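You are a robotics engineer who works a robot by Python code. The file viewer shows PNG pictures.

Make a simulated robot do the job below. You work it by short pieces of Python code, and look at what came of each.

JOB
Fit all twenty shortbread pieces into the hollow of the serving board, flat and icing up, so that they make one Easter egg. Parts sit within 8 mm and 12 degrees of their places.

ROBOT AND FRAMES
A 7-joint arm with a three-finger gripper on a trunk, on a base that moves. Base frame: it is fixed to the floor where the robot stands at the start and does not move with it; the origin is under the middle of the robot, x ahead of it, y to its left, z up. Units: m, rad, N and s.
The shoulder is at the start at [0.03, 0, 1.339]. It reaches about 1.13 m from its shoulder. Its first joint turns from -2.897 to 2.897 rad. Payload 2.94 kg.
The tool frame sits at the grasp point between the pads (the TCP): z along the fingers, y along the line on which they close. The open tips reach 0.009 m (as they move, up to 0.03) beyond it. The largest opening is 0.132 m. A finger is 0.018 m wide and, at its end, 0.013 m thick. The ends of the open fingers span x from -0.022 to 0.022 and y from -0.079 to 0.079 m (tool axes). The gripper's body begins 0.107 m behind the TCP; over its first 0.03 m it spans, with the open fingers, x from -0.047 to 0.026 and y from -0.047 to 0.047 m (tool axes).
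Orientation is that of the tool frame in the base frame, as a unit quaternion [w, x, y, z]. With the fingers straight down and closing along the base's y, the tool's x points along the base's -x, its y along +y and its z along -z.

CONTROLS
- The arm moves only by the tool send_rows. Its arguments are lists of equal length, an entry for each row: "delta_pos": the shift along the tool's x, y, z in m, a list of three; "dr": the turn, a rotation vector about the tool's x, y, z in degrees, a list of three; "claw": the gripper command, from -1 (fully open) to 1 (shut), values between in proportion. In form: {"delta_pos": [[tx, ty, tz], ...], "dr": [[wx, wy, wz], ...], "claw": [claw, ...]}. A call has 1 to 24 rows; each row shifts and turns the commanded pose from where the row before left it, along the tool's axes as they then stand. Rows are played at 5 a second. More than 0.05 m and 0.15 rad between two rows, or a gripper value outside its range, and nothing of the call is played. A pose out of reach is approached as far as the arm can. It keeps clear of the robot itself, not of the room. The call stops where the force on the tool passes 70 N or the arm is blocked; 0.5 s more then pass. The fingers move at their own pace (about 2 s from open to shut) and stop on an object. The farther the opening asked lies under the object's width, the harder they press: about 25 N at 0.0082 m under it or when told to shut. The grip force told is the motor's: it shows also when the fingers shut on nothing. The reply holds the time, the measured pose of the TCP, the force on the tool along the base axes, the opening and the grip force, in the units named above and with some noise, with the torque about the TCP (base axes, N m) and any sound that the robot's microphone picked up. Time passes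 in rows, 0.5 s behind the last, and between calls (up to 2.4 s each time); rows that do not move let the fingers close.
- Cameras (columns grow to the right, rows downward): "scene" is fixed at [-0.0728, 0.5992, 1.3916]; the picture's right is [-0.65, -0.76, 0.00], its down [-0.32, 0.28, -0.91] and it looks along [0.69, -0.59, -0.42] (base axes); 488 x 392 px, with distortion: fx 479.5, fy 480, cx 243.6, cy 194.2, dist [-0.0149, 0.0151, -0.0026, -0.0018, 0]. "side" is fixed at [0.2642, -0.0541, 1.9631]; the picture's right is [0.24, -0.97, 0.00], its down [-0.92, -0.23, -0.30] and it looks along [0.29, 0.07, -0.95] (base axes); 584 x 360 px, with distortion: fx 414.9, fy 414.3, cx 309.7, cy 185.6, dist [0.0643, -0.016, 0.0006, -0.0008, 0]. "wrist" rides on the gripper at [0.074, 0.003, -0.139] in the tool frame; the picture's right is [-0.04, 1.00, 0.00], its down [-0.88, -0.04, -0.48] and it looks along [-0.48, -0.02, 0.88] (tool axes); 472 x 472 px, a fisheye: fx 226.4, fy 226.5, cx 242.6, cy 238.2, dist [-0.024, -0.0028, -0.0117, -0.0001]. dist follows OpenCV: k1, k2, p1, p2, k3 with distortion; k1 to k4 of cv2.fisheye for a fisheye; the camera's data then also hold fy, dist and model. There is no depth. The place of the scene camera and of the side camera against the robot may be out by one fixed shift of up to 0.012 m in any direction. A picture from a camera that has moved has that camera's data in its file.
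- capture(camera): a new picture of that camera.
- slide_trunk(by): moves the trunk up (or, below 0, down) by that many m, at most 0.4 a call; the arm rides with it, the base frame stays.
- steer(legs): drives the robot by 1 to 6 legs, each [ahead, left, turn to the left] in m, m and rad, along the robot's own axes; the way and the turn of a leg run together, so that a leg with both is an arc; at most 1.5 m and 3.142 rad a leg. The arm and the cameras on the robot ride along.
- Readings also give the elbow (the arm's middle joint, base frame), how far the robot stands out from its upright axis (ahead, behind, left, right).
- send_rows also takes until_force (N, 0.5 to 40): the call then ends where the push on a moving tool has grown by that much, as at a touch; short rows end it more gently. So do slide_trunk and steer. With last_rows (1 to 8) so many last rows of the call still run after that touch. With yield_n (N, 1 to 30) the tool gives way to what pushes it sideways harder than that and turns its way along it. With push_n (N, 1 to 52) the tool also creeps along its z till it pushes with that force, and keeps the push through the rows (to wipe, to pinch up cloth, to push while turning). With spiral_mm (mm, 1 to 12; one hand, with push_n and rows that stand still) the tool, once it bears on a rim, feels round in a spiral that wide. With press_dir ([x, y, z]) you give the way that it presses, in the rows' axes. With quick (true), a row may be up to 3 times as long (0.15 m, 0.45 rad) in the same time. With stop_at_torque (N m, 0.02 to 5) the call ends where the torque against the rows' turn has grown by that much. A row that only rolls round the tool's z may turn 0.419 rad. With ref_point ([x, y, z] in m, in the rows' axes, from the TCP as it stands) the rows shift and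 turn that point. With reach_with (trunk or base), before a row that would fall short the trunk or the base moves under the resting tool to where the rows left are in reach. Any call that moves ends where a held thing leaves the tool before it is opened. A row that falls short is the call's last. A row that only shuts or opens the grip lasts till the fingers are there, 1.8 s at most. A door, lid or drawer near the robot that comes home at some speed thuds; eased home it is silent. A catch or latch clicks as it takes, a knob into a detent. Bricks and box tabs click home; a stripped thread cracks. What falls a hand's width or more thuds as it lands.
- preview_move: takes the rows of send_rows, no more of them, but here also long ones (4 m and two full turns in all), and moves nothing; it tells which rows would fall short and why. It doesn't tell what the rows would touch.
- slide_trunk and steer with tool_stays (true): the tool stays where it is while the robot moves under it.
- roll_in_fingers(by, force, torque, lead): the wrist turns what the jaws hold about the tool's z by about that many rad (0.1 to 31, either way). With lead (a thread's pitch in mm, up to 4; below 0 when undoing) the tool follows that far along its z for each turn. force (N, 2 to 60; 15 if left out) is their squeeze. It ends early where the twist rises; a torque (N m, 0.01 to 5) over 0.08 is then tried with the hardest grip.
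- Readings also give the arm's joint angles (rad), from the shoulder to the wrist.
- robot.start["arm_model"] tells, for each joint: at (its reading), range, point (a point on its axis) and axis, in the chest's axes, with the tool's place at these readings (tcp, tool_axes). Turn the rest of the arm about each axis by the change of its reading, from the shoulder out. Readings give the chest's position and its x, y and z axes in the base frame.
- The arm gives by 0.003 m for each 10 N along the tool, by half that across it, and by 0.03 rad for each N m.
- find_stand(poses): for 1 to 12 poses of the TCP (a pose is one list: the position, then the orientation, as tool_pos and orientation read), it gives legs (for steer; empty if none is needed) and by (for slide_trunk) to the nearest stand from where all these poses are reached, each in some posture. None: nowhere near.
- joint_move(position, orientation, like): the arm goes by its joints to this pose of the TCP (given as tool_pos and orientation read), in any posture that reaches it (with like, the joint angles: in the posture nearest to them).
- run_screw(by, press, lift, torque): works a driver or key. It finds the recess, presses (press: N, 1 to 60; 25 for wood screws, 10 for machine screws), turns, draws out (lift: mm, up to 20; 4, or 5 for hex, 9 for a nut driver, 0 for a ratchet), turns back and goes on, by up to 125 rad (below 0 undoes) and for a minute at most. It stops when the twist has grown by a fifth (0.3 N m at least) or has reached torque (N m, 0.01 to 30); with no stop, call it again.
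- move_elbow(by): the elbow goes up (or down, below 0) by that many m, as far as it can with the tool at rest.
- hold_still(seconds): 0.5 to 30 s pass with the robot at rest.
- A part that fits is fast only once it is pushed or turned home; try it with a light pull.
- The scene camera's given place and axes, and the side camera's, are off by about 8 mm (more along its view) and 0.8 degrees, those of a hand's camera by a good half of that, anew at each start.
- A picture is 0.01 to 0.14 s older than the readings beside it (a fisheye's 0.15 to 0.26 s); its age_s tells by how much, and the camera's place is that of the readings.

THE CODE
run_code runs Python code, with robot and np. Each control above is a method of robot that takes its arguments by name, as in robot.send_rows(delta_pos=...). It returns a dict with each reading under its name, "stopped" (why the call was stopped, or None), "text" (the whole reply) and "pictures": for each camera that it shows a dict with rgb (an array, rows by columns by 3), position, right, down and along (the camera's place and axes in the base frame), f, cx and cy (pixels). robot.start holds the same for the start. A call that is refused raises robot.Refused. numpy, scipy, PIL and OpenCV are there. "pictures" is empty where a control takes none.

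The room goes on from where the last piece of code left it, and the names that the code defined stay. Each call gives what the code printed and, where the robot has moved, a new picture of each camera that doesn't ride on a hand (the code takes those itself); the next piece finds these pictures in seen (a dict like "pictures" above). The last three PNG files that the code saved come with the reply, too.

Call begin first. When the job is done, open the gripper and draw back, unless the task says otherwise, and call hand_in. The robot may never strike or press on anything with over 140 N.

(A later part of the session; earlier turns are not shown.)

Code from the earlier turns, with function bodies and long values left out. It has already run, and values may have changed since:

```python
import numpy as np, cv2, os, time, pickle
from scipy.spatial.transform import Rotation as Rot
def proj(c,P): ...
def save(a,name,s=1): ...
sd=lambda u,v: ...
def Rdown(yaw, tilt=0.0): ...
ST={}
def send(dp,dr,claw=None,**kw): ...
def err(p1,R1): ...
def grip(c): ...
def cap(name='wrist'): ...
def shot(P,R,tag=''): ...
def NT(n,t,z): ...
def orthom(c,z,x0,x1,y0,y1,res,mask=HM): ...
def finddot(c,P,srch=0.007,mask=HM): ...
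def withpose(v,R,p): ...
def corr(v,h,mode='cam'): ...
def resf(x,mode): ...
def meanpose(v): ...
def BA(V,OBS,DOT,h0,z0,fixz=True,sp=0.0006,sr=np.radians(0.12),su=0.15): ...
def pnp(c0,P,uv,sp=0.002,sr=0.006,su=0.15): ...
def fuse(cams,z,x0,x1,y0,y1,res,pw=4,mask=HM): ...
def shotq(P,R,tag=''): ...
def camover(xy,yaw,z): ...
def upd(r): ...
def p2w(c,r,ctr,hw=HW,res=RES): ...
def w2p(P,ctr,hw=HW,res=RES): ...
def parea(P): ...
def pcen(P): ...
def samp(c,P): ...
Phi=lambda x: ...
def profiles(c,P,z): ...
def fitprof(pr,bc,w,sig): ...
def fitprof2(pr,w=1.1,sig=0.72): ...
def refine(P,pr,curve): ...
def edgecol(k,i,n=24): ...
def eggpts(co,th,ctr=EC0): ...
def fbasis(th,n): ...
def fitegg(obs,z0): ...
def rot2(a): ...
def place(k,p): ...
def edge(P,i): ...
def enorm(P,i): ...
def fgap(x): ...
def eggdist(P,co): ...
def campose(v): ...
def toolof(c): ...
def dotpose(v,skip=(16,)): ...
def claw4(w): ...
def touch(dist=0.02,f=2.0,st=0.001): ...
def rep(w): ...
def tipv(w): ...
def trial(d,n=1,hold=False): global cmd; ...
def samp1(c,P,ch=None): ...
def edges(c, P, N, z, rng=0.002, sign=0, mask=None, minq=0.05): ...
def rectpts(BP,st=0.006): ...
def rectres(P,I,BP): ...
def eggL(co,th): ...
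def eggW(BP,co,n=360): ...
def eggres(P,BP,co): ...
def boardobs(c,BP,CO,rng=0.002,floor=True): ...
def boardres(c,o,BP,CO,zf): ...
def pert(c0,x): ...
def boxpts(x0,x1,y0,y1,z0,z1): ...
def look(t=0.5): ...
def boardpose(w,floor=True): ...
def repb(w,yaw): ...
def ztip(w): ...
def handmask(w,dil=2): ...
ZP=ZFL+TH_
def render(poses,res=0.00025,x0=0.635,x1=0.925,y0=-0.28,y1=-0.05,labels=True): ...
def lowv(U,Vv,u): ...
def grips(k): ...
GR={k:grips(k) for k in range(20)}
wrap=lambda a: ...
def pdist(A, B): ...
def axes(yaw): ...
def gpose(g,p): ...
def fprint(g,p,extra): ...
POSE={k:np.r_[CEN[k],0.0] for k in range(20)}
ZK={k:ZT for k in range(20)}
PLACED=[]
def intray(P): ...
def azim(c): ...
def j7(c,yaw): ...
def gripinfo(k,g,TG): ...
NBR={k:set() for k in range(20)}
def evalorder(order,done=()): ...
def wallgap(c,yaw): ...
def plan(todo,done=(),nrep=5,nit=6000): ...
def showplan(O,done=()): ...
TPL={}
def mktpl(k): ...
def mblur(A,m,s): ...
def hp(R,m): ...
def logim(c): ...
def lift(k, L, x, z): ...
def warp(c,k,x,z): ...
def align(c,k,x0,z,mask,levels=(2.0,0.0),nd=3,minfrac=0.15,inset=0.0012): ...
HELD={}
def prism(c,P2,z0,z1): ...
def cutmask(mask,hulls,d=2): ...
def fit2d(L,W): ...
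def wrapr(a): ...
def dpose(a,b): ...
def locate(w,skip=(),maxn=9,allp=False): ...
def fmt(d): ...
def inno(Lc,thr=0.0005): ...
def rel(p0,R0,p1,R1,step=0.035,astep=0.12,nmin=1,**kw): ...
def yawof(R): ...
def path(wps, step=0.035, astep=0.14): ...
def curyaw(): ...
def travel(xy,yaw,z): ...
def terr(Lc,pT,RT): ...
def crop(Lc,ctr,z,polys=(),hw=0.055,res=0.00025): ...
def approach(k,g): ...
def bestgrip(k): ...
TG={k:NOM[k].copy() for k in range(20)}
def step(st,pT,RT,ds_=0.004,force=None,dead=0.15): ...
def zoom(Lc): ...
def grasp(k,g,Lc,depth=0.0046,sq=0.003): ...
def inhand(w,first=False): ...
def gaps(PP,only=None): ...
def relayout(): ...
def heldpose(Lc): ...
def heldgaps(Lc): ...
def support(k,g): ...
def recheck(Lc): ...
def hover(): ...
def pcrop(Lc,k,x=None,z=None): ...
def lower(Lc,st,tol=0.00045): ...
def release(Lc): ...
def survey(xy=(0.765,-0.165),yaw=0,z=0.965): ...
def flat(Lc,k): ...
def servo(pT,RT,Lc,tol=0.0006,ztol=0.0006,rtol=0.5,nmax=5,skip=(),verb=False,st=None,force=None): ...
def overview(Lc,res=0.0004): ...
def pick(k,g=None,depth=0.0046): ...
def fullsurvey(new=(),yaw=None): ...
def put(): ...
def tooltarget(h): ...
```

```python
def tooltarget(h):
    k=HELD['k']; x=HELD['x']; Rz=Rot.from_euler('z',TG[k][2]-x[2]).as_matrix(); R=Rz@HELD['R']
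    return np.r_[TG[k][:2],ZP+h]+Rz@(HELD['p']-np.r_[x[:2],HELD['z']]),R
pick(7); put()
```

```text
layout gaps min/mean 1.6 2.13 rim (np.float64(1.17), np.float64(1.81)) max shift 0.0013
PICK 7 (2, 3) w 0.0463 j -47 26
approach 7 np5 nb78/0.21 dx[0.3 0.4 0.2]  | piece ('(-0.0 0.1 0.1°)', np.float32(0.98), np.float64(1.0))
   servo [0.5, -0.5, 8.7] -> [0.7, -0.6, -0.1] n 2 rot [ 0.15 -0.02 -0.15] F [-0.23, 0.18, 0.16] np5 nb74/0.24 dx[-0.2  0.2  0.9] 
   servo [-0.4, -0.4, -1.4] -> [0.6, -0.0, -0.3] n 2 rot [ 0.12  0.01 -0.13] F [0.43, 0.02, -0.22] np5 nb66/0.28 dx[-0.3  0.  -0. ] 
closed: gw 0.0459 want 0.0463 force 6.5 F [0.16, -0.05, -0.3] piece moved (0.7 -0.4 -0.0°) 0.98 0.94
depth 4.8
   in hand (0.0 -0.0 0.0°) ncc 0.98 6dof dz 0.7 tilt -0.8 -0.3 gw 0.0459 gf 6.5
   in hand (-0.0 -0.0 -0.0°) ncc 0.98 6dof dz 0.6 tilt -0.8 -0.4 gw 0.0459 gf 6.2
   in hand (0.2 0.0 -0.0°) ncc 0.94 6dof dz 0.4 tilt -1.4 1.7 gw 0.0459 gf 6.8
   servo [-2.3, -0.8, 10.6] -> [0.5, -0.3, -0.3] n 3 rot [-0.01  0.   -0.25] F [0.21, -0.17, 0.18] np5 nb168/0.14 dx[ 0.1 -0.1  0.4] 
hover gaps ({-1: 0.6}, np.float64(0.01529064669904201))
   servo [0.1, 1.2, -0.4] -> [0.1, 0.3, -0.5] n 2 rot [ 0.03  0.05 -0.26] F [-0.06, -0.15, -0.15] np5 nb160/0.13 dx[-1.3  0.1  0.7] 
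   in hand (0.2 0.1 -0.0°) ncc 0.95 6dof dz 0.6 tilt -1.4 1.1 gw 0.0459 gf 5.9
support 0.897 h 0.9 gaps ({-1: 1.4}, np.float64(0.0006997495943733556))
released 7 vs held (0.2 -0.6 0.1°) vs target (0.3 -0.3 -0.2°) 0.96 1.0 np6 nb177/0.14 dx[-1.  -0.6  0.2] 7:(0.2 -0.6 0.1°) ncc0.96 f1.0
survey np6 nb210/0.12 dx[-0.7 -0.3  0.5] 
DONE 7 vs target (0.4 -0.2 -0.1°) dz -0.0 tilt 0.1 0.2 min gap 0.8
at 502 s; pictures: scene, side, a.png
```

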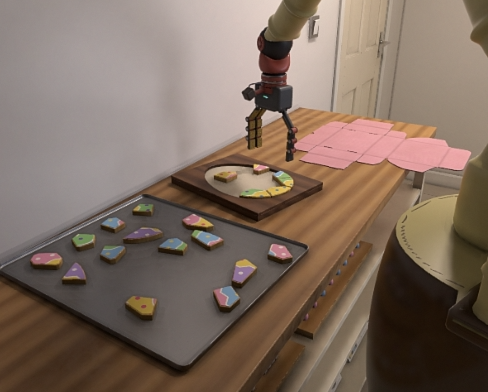

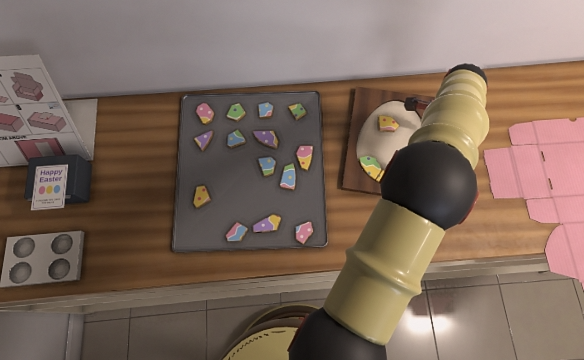

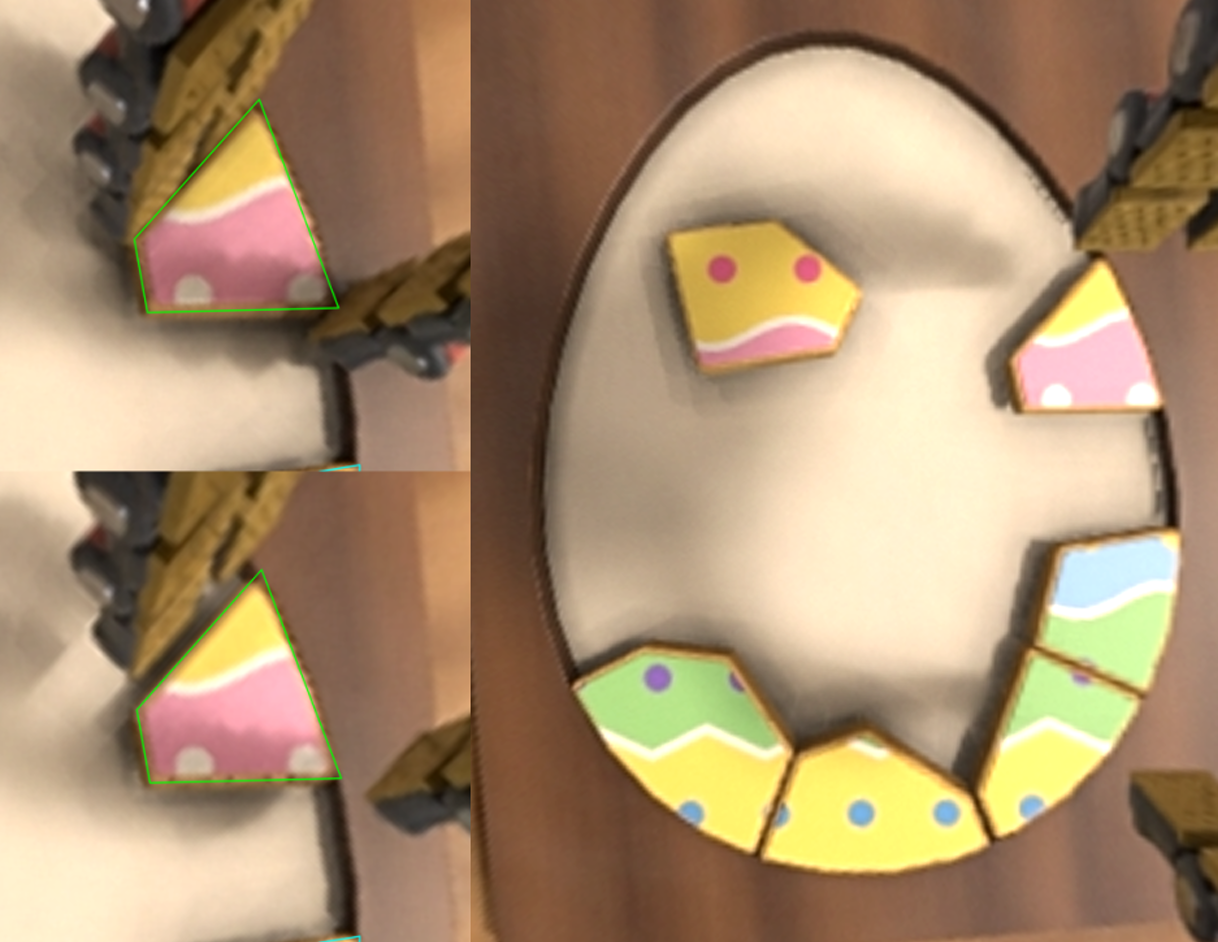

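```python
pick(11); put()
```

```text
layout gaps min/mean 1.54 2.15 rim (np.float64(1.18), np.float64(1.84)) max shift 0.0013
PICK 11 (0, 1) w 0.0724 j 86 -88
approach 11 np7 nb0/0.00 dx[-0.7  0.2  0.5]  | piece ('(-0.1 0.1 -0.0°)', np.float32(0.98), np.float64(1.0))
   servo [1.4, -0.7, 4.9] -> [-0.4, -0.4, 1.1] n 2 rot [-0.18  0.13 -0.14] F [0.04, 0.23, 0.09] np7 nb0/0.00 dx[-0.5  0.1 -0.5] 
   servo [0.5, -0.2, 2.1] -> [0.1, -0.3, -0.2] n 5 rot [ 0.22 -0.13 -0.12] F [-0.54, -0.19, 0.01] np6 nb0/0.00 dx[-0.1 -0.3 -0.1] 
closed: gw 0.0734 want 0.0724 force 8.7 F [0.04, 0.15, 0.67] piece moved (0.1 -0.1 0.2°) 0.98 0.98
depth 4.1
   in hand (0.0 -0.0 0.0°) ncc 0.98 6dof dz -0.5 tilt -0.0 1.3 gw 0.0734 gf 8.7
   in hand (0.0 -0.0 0.0°) ncc 0.98 6dof dz -0.5 tilt -0.1 1.0 gw 0.0734 gf 9.1
   in hand (-0.1 0.2 -0.3°) ncc 0.94 6dof dz -0.2 tilt -0.2 5.1 gw 0.0734 gf 8.4
   servo [-1.2, 2.5, 9.4] -> [-0.4, 0.1, -1.2] n 4 rot [ 0.1  -0.05 -0.01] F [-0.09, 0.27, -0.29] np6 nb110/0.11 dx[-0.3  0.8  0.1] 
hover gaps ({9: 1.8, -1: 1.3}, np.float64(0.014376976078201764))
   servo [0.3, 0.7, 0.4] -> [0.3, -0.2, -0.3] n 2 rot [ 0.1  -0.08 -0.02] F [-0.24, -0.01, 0.3] np6 nb96/0.12 dx[ 0.2  0.3 -0.6] 
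   in hand (-0.1 0.3 -0.3°) ncc 0.94 6dof dz -0.3 tilt 0.0 5.1 gw 0.0734 gf 9.0
support 0.897 h 0.5 gaps ({9: 1.4, -1: 1.5}, np.float64(0.0004958449085331607))
released 11 vs held (-0.2 0.5 -0.1°) vs target (0.1 0.3 -0.1°) 0.94 1.0 np7 nb118/0.13 dx[-0.   0.6 -0.3] 11:(-0.2 0.5 -0.1°) ncc0.94 f1.0
survey np7 nb175/0.12 dx[ 0.3  0.5 -0.6] 
DONE 11 vs target (0.1 0.2 -0.2°) dz 0.1 tilt -0.5 -5.0 min gap 1.0
at 536 s; pictures: scene, side, a.png
```

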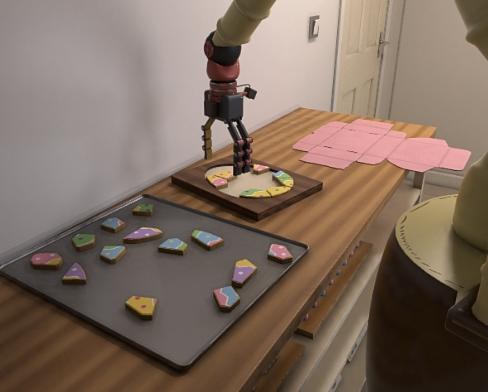

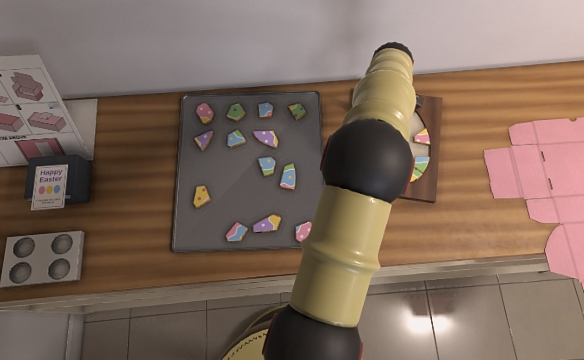

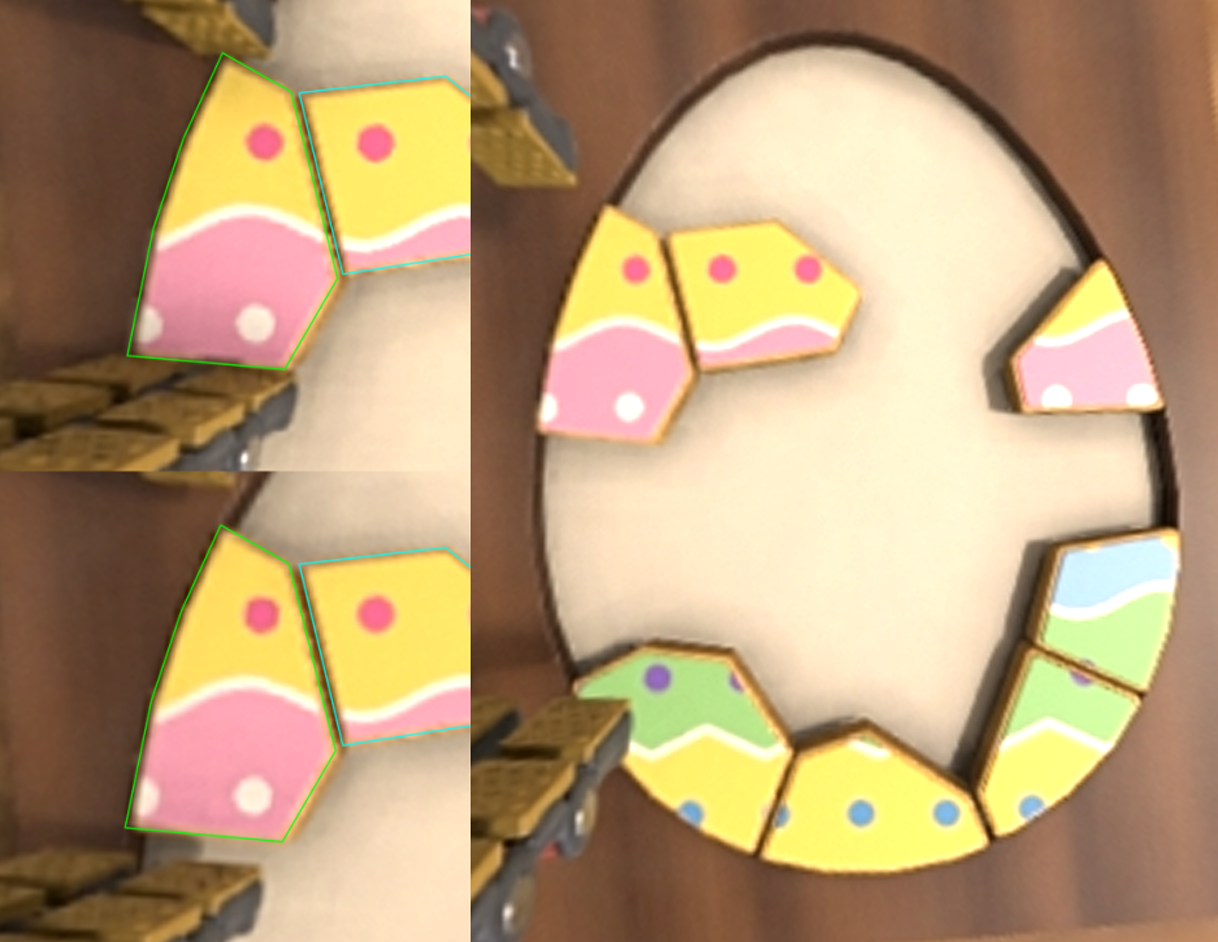

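```python
def stereo(La,Lb,k):
    # plane of the piece's top from two views: offset dz (mm) and tilts (deg)
    t=TPL[k]; ca,cb=La['c'],Lb['c']; P0=lift(k,t['L'],POSE[k],ZK[k]); W=P0[...,:2]-POSE[k][:2]
    Ia,uva=warp(ca,k,POSE[k],ZK[k]); D=P0-ca['position']
    def wb(x):
        dz=x[0]+W[...,0]*x[1]+W[...,1]*x[2]; P=P0+D*(dz/D[...,2])[...,None]; uv=proj(cb,P).astype(np.float32)
        return cv2.remap(logim(cb),uv[...,0]*3+1,uv[...,1]*3+1,cv2.INTER_LINEAR),uv
    x=np.zeros(3); eps=np.array([5e-4,0.02,0.02]); N=lambda m,uv:cv2.remap(m,uv[...,0],uv[...,1],cv2.INTER_NEAREST)>0
    for it in range(10):
        I,uv=wb(x); m=((t['din']>0.0008)&N(La['mask'],uva)&N(Lb['mask'],uv)).astype(np.float32); fr=m.sum()/(t['din']>0.0008).sum()
        if fr<0.5: return None
        b=m>0; r=hp(I-Ia,m)[b]; J=np.stack([hp(wb(x+e)[0]-wb(x-e)[0],m)[b].ravel()/(2*e.sum()) for e in np.diag(eps)],1)
        e2=(r**2).sum(1); wt=np.repeat(1/(1+e2/max(np.median(e2)*6,0.001)),3); x-=np.linalg.solve(J.T@(J*wt[:,None]),J.T@(wt*r.ravel()))
    Wv=place(k,POSE[k])-POSE[k][:2]; dzs=(x[0]+Wv@x[1:])*1000
    return '%d: dz %.1f tilt %.1f %.1f corners %.1f..%.1f f%.1f'%(k,x[0]*1000,*np.degrees(x[1:]),dzs.min(),dzs.max(),fr)
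grip(-1)
La=survey((0.735,-0.165),90,1.0); Lb=survey((0.825,-0.165),90,1.0); print(inno(La)); print(inno(Lb))
for j in PLACED: print(stereo(La,Lb,j))
```

```text
np7 nb199/0.14 dx[-0.1  0.4 -0.3] 
np7 nb178/0.13 dx[ 0.5  0.7 -0.2] 
13: dz 0.2 tilt 0.6 0.2 corners -0.1..0.4 f1.0
9: dz 0.2 tilt -0.2 0.2 corners 0.1..0.4 f1.0
14: dz 0.2 tilt 0.7 -0.0 corners -0.3..0.5 f1.0
8: dz -0.0 tilt 1.5 0.8 corners -0.6..0.8 f1.0
16: dz -0.3 tilt 2.9 0.1 corners -1.2..0.9 f1.0
7: dz 0.3 tilt 0.7 0.3 corners -0.1..0.6 f1.0
11: dz 0.4 tilt 0.1 0.1 corners 0.4..0.5 f1.0
at 540 s; pictures: scene, side
```

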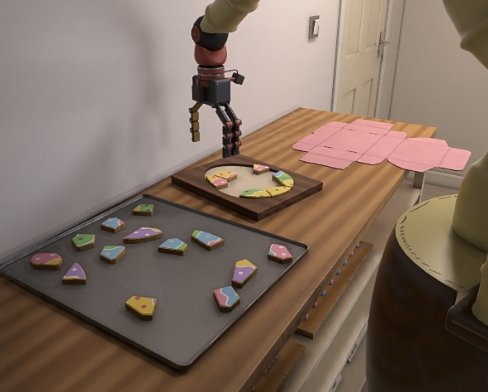

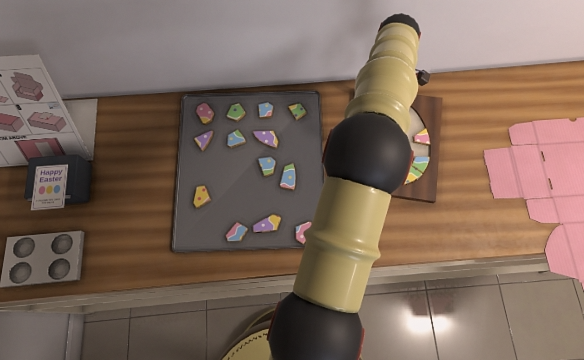

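```python
pick(10); put()
```

```text
layout gaps min/mean 1.54 2.17 rim (np.float64(1.18), np.float64(1.88)) max shift 0.0013
PICK 10 (3, 4) w 0.0442 j -14 1
approach 10 np6 nb0/0.00 dx[ 0.2  0.1 -0.4]  | piece ('(0.1 -0.2 0.1°)', np.float32(0.98), np.float64(1.0))
   servo [0.5, 2.6, 10.0] -> [1.1, 0.3, -0.7] n 3 rot [ 0.28  0.02 -0.11] F [-0.19, 0.39, -0.09] np6 nb0/0.00 dx[-0.3 -0.1  0.2] 
   servo [0.5, -0.0, 0.1] -> [0.5, -0.0, 0.1] n 1 rot [ 0.26 -0.03 -0.12] F [-0.18, 0.13, -0.16] np5 nb0/0.00 dx[ 0.8 -0.3  0. ] 
closed: gw 0.0441 want 0.0442 force 6.8 F [0.05, 0.47, 2.19] piece moved (-0.0 -0.4 0.0°) 0.98 0.97
depth 4.1
   in hand (-0.0 0.0 -0.0°) ncc 0.98 6dof dz -0.4 tilt 0.2 0.5 gw 0.0441 gf 6.8
   in hand (0.0 -0.0 -0.0°) ncc 0.97 6dof dz -0.6 tilt 0.4 0.4 gw 0.0441 gf 7.0
   in hand (-0.1 -0.0 -0.0°) ncc 0.97 6dof dz -0.9 tilt -0.6 1.2 gw 0.0441 gf 6.8
   servo [1.8, 1.0, 8.2] -> [-0.3, -0.4, 0.3] n 2 rot [ 0.   -0.06  0.12] F [0.42, -0.08, 0.11] np5 nb122/0.15 dx[ 0.1  0.7 -0.8] 
hover gaps ({14: 1.8}, np.float64(0.01589304566560734))
   servo [-0.3, -1.6, 0.1] -> [-0.2, -0.4, -0.3] n 4 rot [-0.02  0.01  0.13] F [0.05, 0.33, -0.02] np5 nb112/0.14 dx[-0.3 -0.6 -0.4] 
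   in hand (-0.1 -0.0 -0.0°) ncc 0.97 6dof dz -1.1 tilt -0.3 1.1 gw 0.0441 gf 7.3
support 0.8891 h 0.5 gaps ({14: 1.9}, np.float64(0.0005081347991873209))
released 10 vs held (-0.1 0.3 -0.2°) vs target (-0.4 -0.2 -0.0°) 0.97 1.0 np6 nb133/0.12 dx[-0.5 -0.5  0. ] 
survey np8 nb166/0.12 dx[ 0.2  0.6 -0.3] 
DONE 10 vs target (-0.3 -0.2 0.0°) dz 0.6 tilt -0.3 -1.1 min gap 1.7
at 571 s; pictures: scene, side, a.png
```

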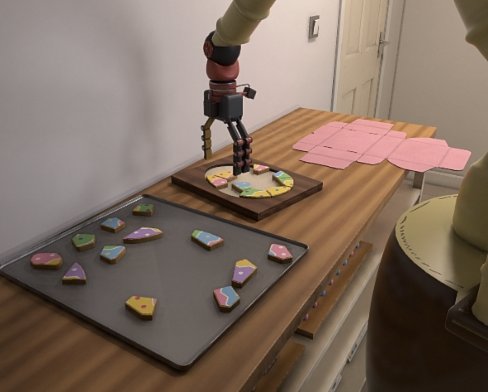

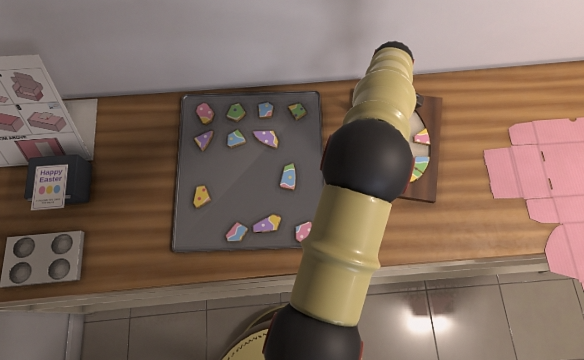

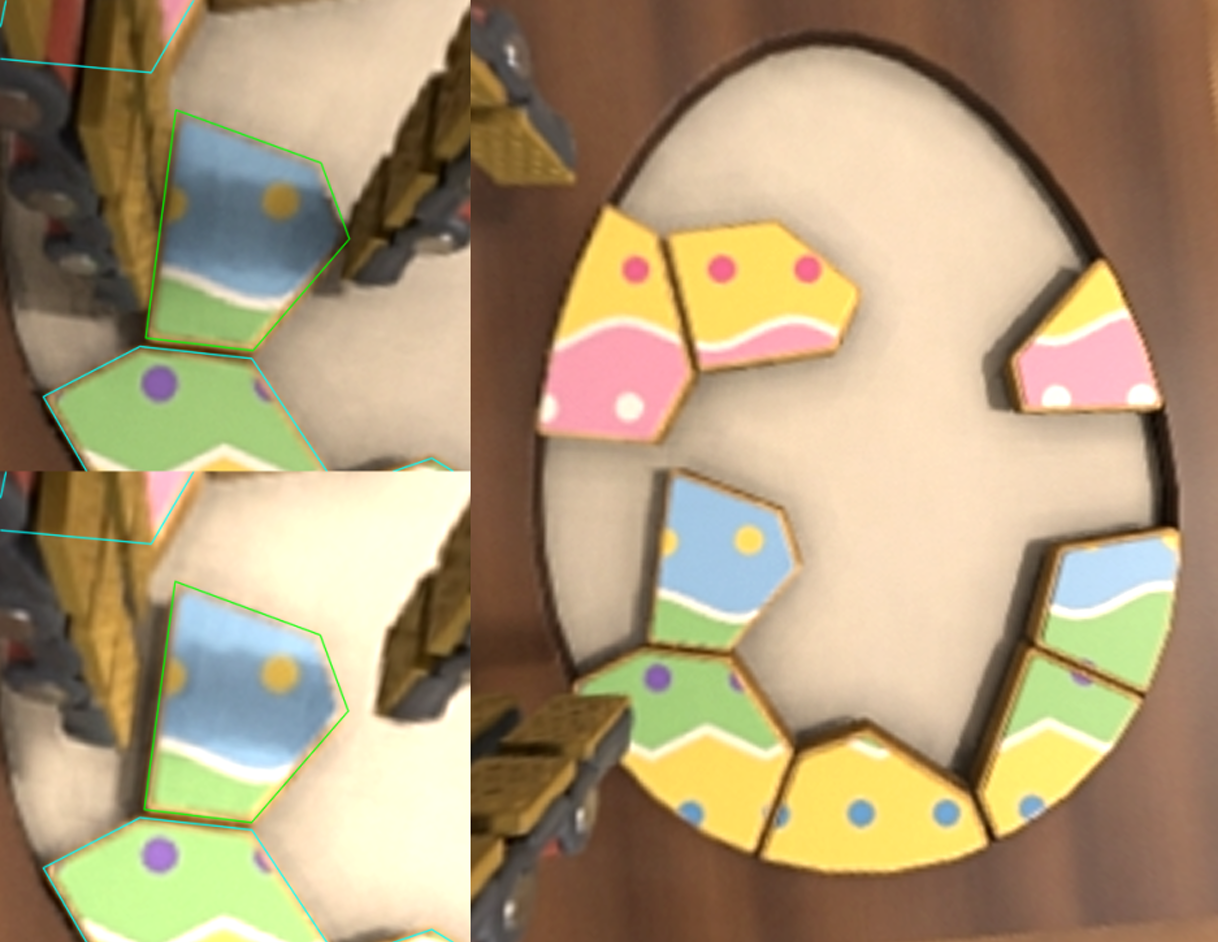

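```python
def grasp(k,g,Lc,depth=0.0046,sq=0.003):
    a=Lc['ME'][k]; assert a['ncc']>0.85 and a['frac']>0.5
    POSE[k]=a['x'].copy(); c,yaw=gpose(g,POSE[k]); RT=Rdown(np.degrees(yaw)); zt=ztip(g['w'])
    Lc,st=servo(np.r_[c,ZK[k]+zt+0.006],RT,Lc,tol=0.001,ztol=0.002,rtol=0.4,nmax=3)
    pT=np.r_[c,ZK[k]+zt-depth]; r=step(st,pT,RT,0.002,force=3.5); assert not r['stopped']
    Lc,st=servo(pT,RT,locate(look()),tol=0.0012,ztol=0.0005,rtol=0.6,nmax=4,st=st)
    grip(claw4(g['w']-sq)); w=look()
    if ST['r']['gripper_force']<5.0:
        print('weak grip',ST['r']['gripper_force'],w['gw']); grip(claw4(w['gw']-0.0038)); w=look()
    Lc=locate(w,skip=(k,)); a=Lc['ME'][k]
    print('closed: gw',ST['r']['grip_width'],'want',round(g['w'],4),'force',ST['r']['gripper_force'],'F',ST['r']['mean force'],'piece moved',fmt(dpose(a['x'],POSE[k])),round(a['ncc'],2),round(a['frac'],2))
    HELD.clear(); HELD.update(k=k,g=g,c=Lc['c'],x=a['x'].copy(),p=Lc['p'],R=Lc['R'],depth=ZK[k]-(Lc['p'][2]-ztip(ST['r']['grip_width'])),z=ZK[k])
    print('depth',round(HELD['depth']*1000,1)); assert ST['r']['gripper_force']>4.5
    return Lc
pick(4); put()
```

```text
layout gaps min/mean 1.54 2.16 rim (np.float64(1.18), np.float64(1.89)) max shift 0.0013
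PICK 4 (4, 5) w 0.0566 j -15 -117
approach 4 np7 nb0/0.00 dx[ 0.1 -0.2  0.6]  | piece ('(-0.1 -0.2 0.0°)', np.float32(0.99), np.float64(1.0))
   servo [-2.1, 2.7, 7.5] -> [0.0, -0.5, 1.1] n 4 rot [ 0.05 -0.33 -0.38] F [0.03, 0.09, 0.1] np7 nb0/0.00 dx[ 0.1 -0.2 -0.3] 
   servo [-0.5, -0.7, 0.3] -> [-0.5, -0.7, 0.3] n 1 rot [ 0.04 -0.04 -0.09] F [-0.06, -0.02, 0.17] np6 nb0/0.00 dx[-0.1  0.4 -0.3] 
closed: gw 0.0574 want 0.0566 force 9.7 F [-0.12, -0.25, 0.53] piece moved (0.4 0.3 0.5°) 0.98 0.96
depth 4.3
   in hand (0.0 -0.0 -0.0°) ncc 0.98 6dof dz -0.1 tilt 0.1 0.3 gw 0.0574 gf 9.5
   in hand (0.0 0.1 -0.0°) ncc 0.96 6dof dz -0.5 tilt 0.9 0.1 gw 0.0574 gf 10.0
   servo [-2.2, 3.1, 5.9] -> [0.7, -0.7, 0.2] n 7 rot [ 0.01  0.01 -0.15] F [0.23, 0.1, 0.23] np5 nb75/0.12 dx[ 0.4  0.7 -0.4] 
hover gaps ({-1: 1.1}, np.float64(0.01584838711245251))
   servo [-0.0, -0.9, 1.1] -> [-0.2, -0.2, -0.3] n 3 rot [ 0.02  0.   -0.16] F [0.43, 0.4, -0.14] np4 nb60/0.16 dx[-0.   0.2 -0. ] 
   in hand (0.0 0.1 -0.0°) ncc 0.96 6dof dz -0.9 tilt 0.9 0.3 gw 0.0574 gf 9.6
support 0.897 h 0.5 gaps ({-1: 2.0}, np.float64(0.0004825485773172211))
released 4 vs held (-0.0 -0.1 0.5°) vs target (-0.2 -0.3 0.3°) 0.97 1.0 np6 nb86/0.12 dx[ 0.6 -0.1 -0.7] 
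survey np9 nb152/0.15 dx[ 0.1  0.2 -0.7] 
DONE 4 vs target (-0.2 -0.3 0.3°) dz -2.1 tilt 0.1 1.1 min gap 2.1
at 610 s; pictures: scene, side, a.png
```

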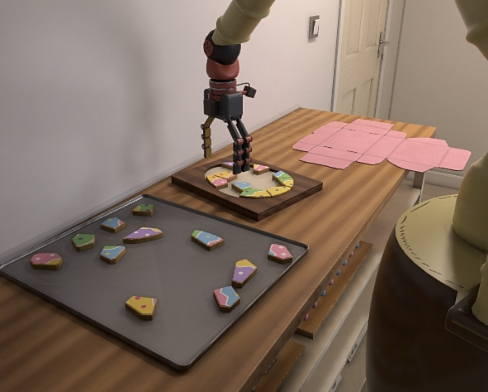

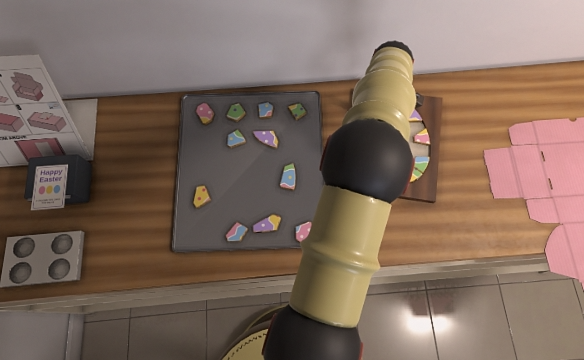

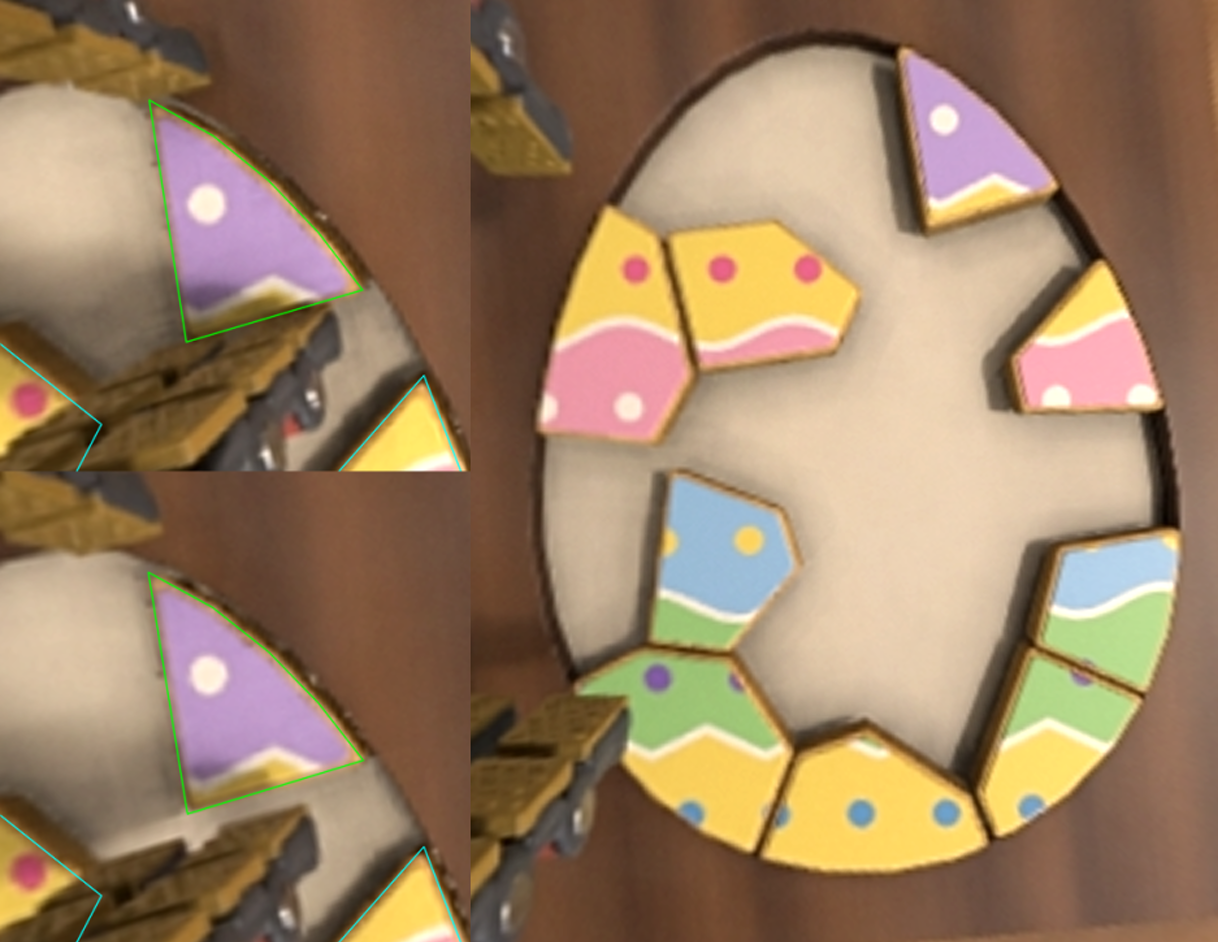

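```python
todo=[k for k in range(20) if k not in PLACED]
for k in todo:
    for g in GR[k]:
        gripinfo(k,g,TG); g['ok']=max(abs(g['j0']),abs(g['j1']))<165 and g['wall']>0.014 and g['tray']>0.001
ORDER=plan(todo,PLACED,3,2000); showplan(ORDER,PLACED)
pick(2); put()
```

```text
49.82261979642445
2 (2, 3) 3.7 w44 a8 j-90,105 over [] rim False nbrs 1 / 5
19 (3, 4) 3.5 w46 a0 j-6,-146 over [2, 9, 10, 11] rim False nbrs 4 / 6
12 (1, 2) 3.6 w51 a0 j-97,-70 over [4, 7] rim True nbrs 2 / 4
5 (4, 5) 3.3 w48 a0 j15,126 over [2, 13] rim False nbrs 2 / 6
0 (5, 6) 5.4 w41 a0 j-13,112 over [2, 7, 12, 19] rim False nbrs 6 / 8
15 (4, 5) 5.4 w74 a0 j-78,93 over [11, 14, 19] rim True nbrs 4 / 4
6 (3, 5) 5.3 w45 a0 j-55,39 over [9] rim True nbrs 2 / 3
3 (3, 0) 4.9 w45 a0 j71,-72 over [5, 8, 13, 16] rim False nbrs 3 / 4
17 (4, 0) 4.7 w38 a0 j59,74 over [0, 5, 7, 13] rim False nbrs 4 / 4
1 (2, 3) 4.0 w51 a0 j-57,99 over [2, 5, 10, 14, 16] rim False nbrs 6 / 6
18 (5, 0) 6.0 w42 a0 j68,163 over [4, 6, 9, 12] rim False nbrs 5 / 5
layout gaps min/mean 1.53 2.16 rim (np.float64(1.17), np.float64(1.81)) max shift 0.0013
PICK 2 (2, 3) w 0.0442 j -90 105
approach 2 np5 nb0/0.00 dx[-0.3  0.8 -0.2]  | piece ('(0.0 0.0 -0.0°)', np.float32(0.99), np.float64(1.0))
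   servo [0.3, -0.3, 5.3] -> [0.3, -0.1, 0.5] n 2 rot [0.09 0.04 0.21] F [-0.08, 0.11, -0.47] np4 nb0/0.00 dx[-0.   0.5  0.1] 
   servo [1.1, 0.2, 1.3] -> [-0.5, 0.1, 0.1] n 3 rot [0.06 0.08 0.18] F [0.17, 0.19, -0.05] np4 nb0/0.00 dx[0.2 0.2 0.2] 
closed: gw 0.0449 want 0.0442 force 8.5 F [-0.44, -0.03, -0.26] piece moved (-1.0 -0.2 -0.3°) 0.98 0.98
depth 4.5
   in hand (0.0 -0.0 0.1°) ncc 0.97 6dof dz -1.0 tilt 0.2 1.5 gw 0.0449 gf 8.5
   in hand (-0.0 0.1 -0.2°) ncc 0.94 6dof dz -0.0 tilt 0.8 0.8 gw 0.0449 gf 8.3
   servo [1.8, 0.9, 5.6] -> [-0.3, 0.5, 0.5] n 3 rot [-0.06  0.21 -0.1 ] F [0.24, 0.03, 0.03] np8 nb161/0.09 dx[ 0.1 -0.1 -0.1] 
hover gaps ({10: 1.4}, np.float64(0.016105147236122885))
   servo [0.1, -0.5, -0.5] -> [0.3, 0.0, 0.4] n 7 rot [-0.07  0.2  -0.1 ] F [-0.11, 0.02, -0.34] np8 nb162/0.09 dx[-0.3  0.4  0.1] 
   in hand (-0.0 0.1 -0.1°) ncc 0.94 6dof dz -0.0 tilt 0.9 1.0 gw 0.0449 gf 8.8
support 0.8891 h 0.5 gaps ({10: 2.1}, np.float64(0.0012236598145738409))
released 2 vs held (-0.4 -0.0 0.1°) vs target (-0.1 -0.0 0.0°) 0.95 1.0 np9 nb160/0.10 dx[-0.4 -0.1 -0.3] 16:(0.1 -0.6 0.1°) ncc0.86 f0.3
survey np10 nb154/0.11 dx[-0.4 -0.   0.3] 
DONE 2 vs target (-0.1 -0.0 -0.2°) dz -2.0 tilt -8.9 -8.0 min gap 2.0
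at 650 s; pictures: scene, side, a.png
```

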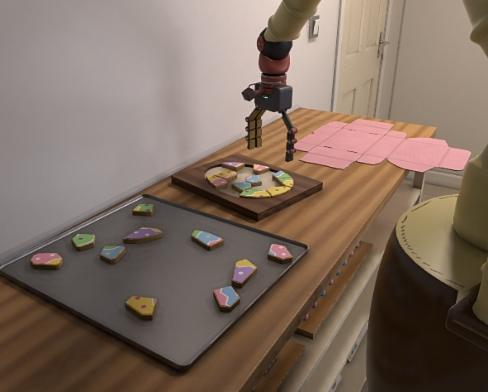

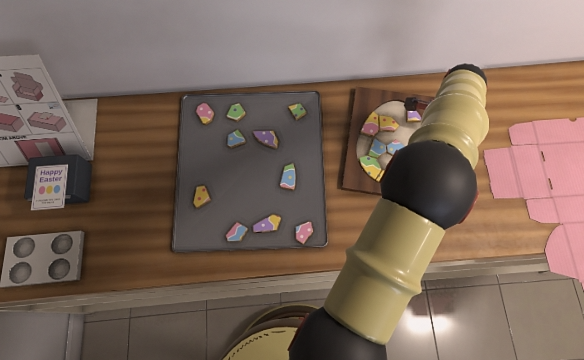

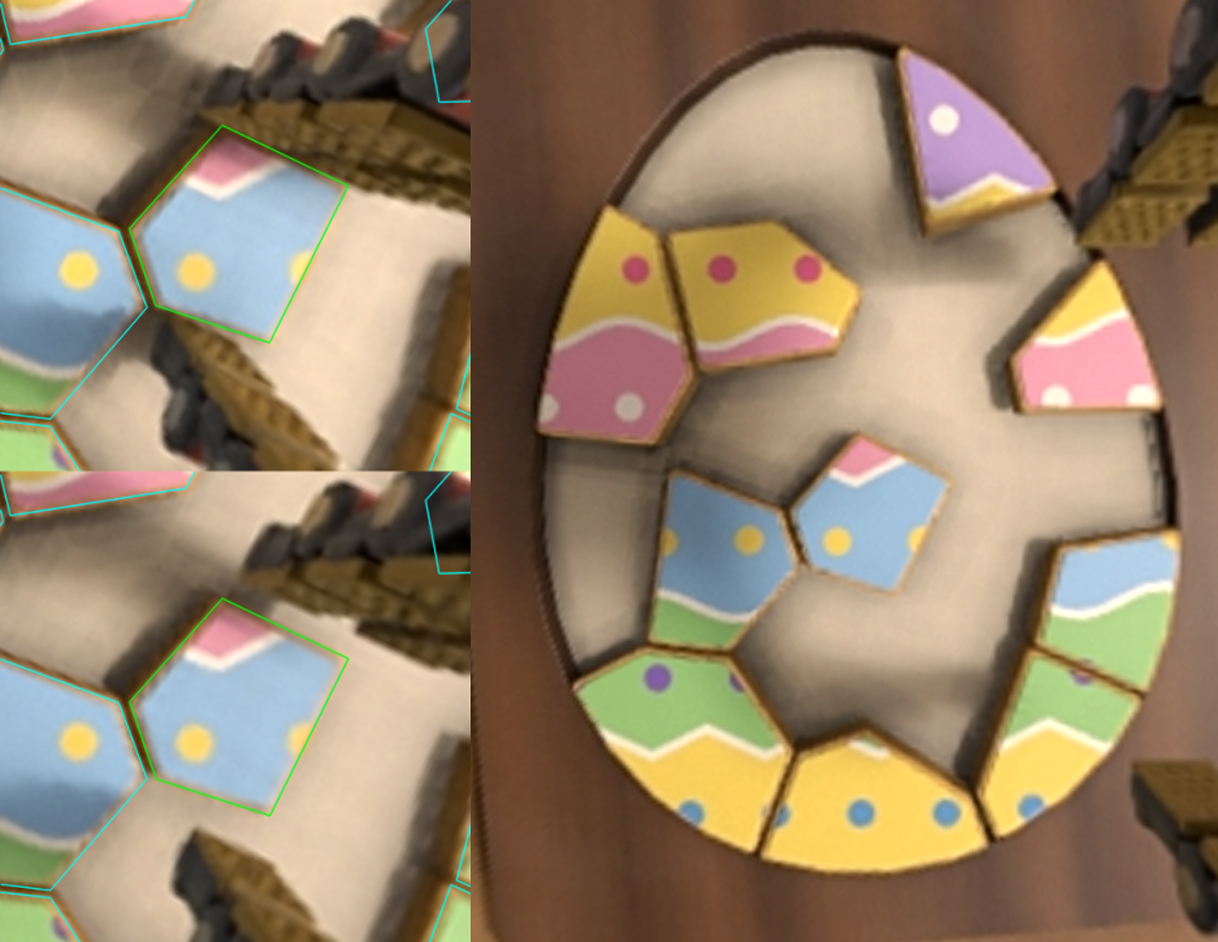

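```python
def put():
    k=HELD['k']; Lc,st=hover(); ST['Lc']=Lc; ST['st']=st
    gp,_=heldgaps(Lc); assert not gp or min(gp.values())>0.5,'tight'
    assert Lc['bres']<0.3,'board moved?'
    for j,b in Lc['ME'].items():
        assert j not in NBR[k] or j not in PLACED or b['frac']<0.5 or (b['ncc']>0.75 and np.hypot(*dpose(b['x'],POSE[j])[:2])<0.001),'neighbour %d moved'%j
    Lc,ok_=lower(Lc,st); ST['Lc']=Lc; assert ok_,'touched'
    t1=pcrop(Lc,k); L2=release(Lc); ST['Lc']=L2; ST['L2']=L2; t2=pcrop(L2,k,POSE[k])
    L3=fullsurvey((k,)); 
    gp,lab=gaps({j:place(j,POSE[j]) for j in PLACED},{k})
    print('DONE',k,'vs target',fmt(dpose(POSE[k],TG[k])),'stereo',stereo(L3,L2,k),'base %.3f'%np.linalg.norm(L3['c']['position']-L2['c']['position']),'min gap',gp.min().round(1) if len(gp) else None)
    ov=overview(L3); save(np.hstack([cv2.resize(np.vstack([t1,t2]),(ov.shape[0]//2,ov.shape[0]),interpolation=cv2.INTER_AREA),ov]),'a.png',1.3)
    pickle.dump((POSE,ZK,PLACED,TG),open('state.pkl','wb'))
pick(5,depth=0.0042); put()
```

```text
layout gaps min/mean 1.52 2.16 rim (np.float64(1.17), np.float64(1.81)) max shift 0.0013
PICK 5 (4, 5) w 0.0482 j 15 126
approach 5 np5 nb0/0.00 dx[-0.1  0.7 -0.2]  | piece ('(0.0 -0.0 -0.0°)', np.float32(0.98), np.float64(1.0))
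   servo [-1.2, 3.6, 4.5] -> [0.0, -0.2, 0.1] n 4 rot [ 0.05 -0.05 -0.23] F [0.3, -0.17, -0.04] np5 nb0/0.00 dx[-0.2  0.1 -0.3] 
   servo [0.2, -0.7, 1.7] -> [-0.0, -0.2, 0.3] n 2 rot [ 0.02 -0.02  0.27] F [-0.11, 0.18, 0.53] np5 nb0/0.00 dx[ 0.6 -0.1 -0.1] 
closed: gw 0.0498 want 0.0482 force 9.9 F [-0.09, -0.12, 0.34] piece moved (-0.3 -0.6 -0.0°) 0.97 0.99
depth 3.8
   in hand (0.0 -0.0 0.0°) ncc 0.96 6dof dz -1.6 tilt 2.1 1.0 gw 0.0498 gf 9.7
   in hand (0.0 0.0 0.3°) ncc 0.96 6dof dz -2.6 tilt 3.6 -0.3 gw 0.0498 gf 9.5
   servo [-1.1, -1.1, 6.1] -> [-0.3, 0.4, 0.1] n 2 rot [0.16 0.06 0.02] F [0.11, 0.17, -0.27] np9 nb141/0.15 dx[-0.7  0.5  0.3] 
hover gaps ({13: 2.2, 2: 1.7}, np.float64(0.015726371637431624))
   servo [-0.1, 0.3, 1.0] -> [0.0, 0.3, -0.6] n 3 rot [-0.19 -0.24  0.03] F [0.41, 0.26, 0.19] np9 nb147/0.15 dx[0.  0.6 0.4] 
   in hand (0.0 0.1 0.4°) ncc 0.96 6dof dz -2.7 tilt 3.5 -0.6 gw 0.0498 gf 9.7
support 0.9017 h 4.6 gaps ({13: 2.2, 2: 1.7}, np.float64(0.004401734905485455))
released 5 vs held (1.0 0.8 0.9°) vs target (1.0 1.1 0.9°) 0.95 1.0 np10 nb147/0.12 dx[-1.4  0.9  0.1] 2:(0.2 0.5 0.9°) ncc0.98 f1.0 5:(1.0 0.8 0.9°) ncc0.95 f1.0
survey np11 nb162/0.12 dx[-0.8  0.6 -0.4] 2:(0.1 0.5 1.0°) ncc0.97 f1.0
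DONE 5 vs target (0.9 1.1 0.8°) stereo 5: dz -0.2 tilt 0.1 0.4 corners -0.3..-0.1 f1.0 base 0.033 min gap 0.5
at 686 s; pictures: scene, side, a.png
```

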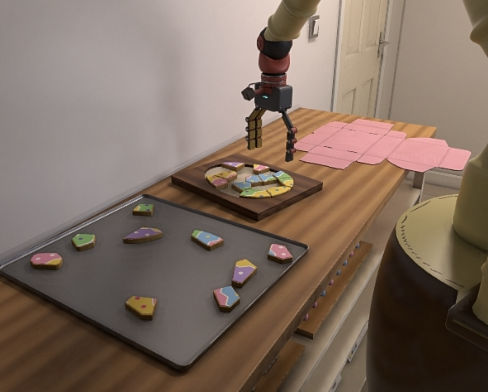

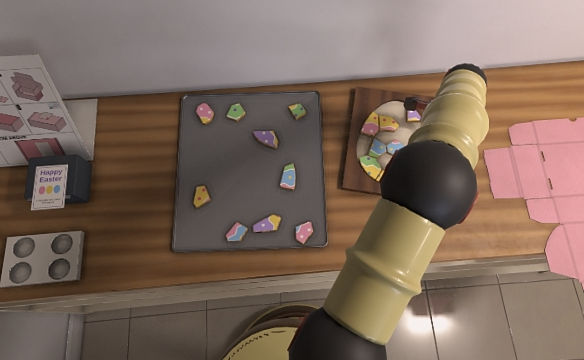

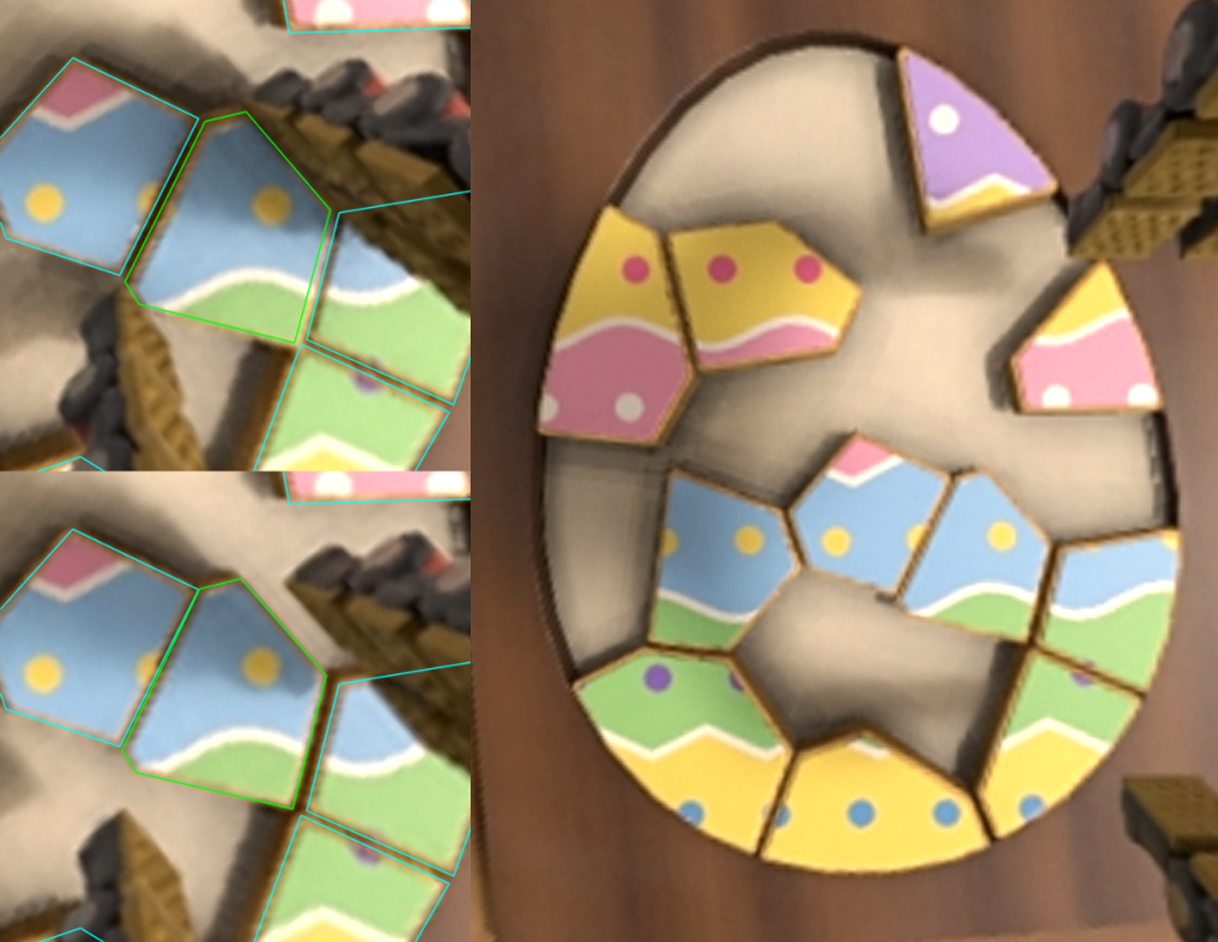

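```python
def sockets():
    relayout()
    PP={k:place(k,POSE[k] if k in PLACED else TG[k]) for k in range(20)}
    for k in range(20):
        if k in PLACED: continue
        gp,lab=gaps(PP,{k}); d={}
        for v,(a,b) in zip(gp,lab): j=b if a==k else a; d[j]=round(min(d.get(j,99),float(v)),1)
        print(k,d)
sockets()
for k in range(20):
    if k not in PLACED: print(k,[(g['e'],round(g['c'],1),round(g['uc'],1),round(g['mg'],1)) for g in GR[k] if g['ok']])
print([(g['e'],g['c'],g['uc'],g['mg']) for g in GR[5]][:1])
```

```text
layout gaps min/mean 1.46 2.15 rim (np.float64(1.21), np.float64(1.79)) max shift 0.0013
0 {2: 2.4, 5: 1.7, 17: 1.6, 7: 2.0, 12: 2.1, 19: 1.7, 9: 1.7, 18: 1.5}
1 {16: 2.0, 3: 1.9, 14: 1.6, 5: 1.7, 10: 1.7, 2: 2.3}
3 {16: 2.2, 8: 1.9, 1: 1.9, 5: 2.2}
6 {9: 2.0, 11: 2.2, 18: 1.7, -1: 1.5}
12 {7: 1.7, 0: 2.1, 18: 1.9, 4: 2.0, -1: 2.1}
15 {14: 1.8, 10: 1.9, 19: 1.8, 11: 1.9, -1: 1.5}
17 {5: 1.8, 13: 2.0, 0: 1.6, 7: 2.0, -1: 1.2}
18 {9: 2.3, 0: 1.5, 12: 1.9, 6: 1.7, 4: 2.1, -1: 1.2}
19 {10: 1.9, 2: 2.2, 15: 1.8, 11: 2.0, 9: 2.0, 0: 1.7}
0 [((5, 6), np.float64(3.1), np.float64(10.1), np.float64(15.0)), ((3, 4), np.float64(-8.3), np.float64(-2.1), np.float64(4.3))]
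1 [((2, 3), np.float64(-0.8), np.float64(-1.0), np.float64(14.3)), ((5, 0), np.float64(-4.3), np.float64(2.2), np.float64(4.7))]
3 [((3, 0), np.float64(6.0), np.float64(12.5), np.float64(9.1)), ((1, 2), np.float64(-8.3), np.float64(-14.4), np.float64(5.4))]
6 [((3, 5), np.float64(0.5), np.float64(5.4), np.float64(11.1)), ((3, 4), np.float64(5.1), np.float64(7.0), np.float64(12.9)), ((2, 4), np.float64(13.5), np.float64(9.2), np.float64(10.7)), ((4, 5), np.float64(-3.0), np.float64(3.8), np.float64(4.5)), ((2, 3), np.float64(17.6), np.float64(10.8), np.float64(4.2)), ((0, 1), np.float64(-5.0), np.float64(4.0), np.float64(8.3))]
12 [((1, 2), np.float64(2.1), np.float64(3.8), np.float64(12.4)), ((3, 4), np.float64(0.6), np.float64(5.4), np.float64(15.2))]
15 [((4, 5), np.float64(0.3), np.float64(3.7), np.float64(17.4))]
17 [((4, 0), np.float64(4.7), np.float64(11.4), np.float64(11.2)), ((1, 2), np.float64(2.7), np.float64(-6.3), np.float64(8.0))]
18 [((5, 0), np.float64(-12.5), np.float64(-12.5), np.float64(12.0)), ((3, 4), np.float64(9.9), np.float64(15.8), np.float64(5.8))]
19 [((3, 4), np.float64(-1.4), np.float64(-1.6), np.float64(12.9)), ((0, 1), np.float64(10.9), np.float64(1.9), np.float64(5.5))]
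[((4, 5), np.float64(0.8898435242076683), np.float64(2.3245959582179867), np.float64(12.434752434010319))]
at 686 s; pictures: none, as the robot has not moved
```

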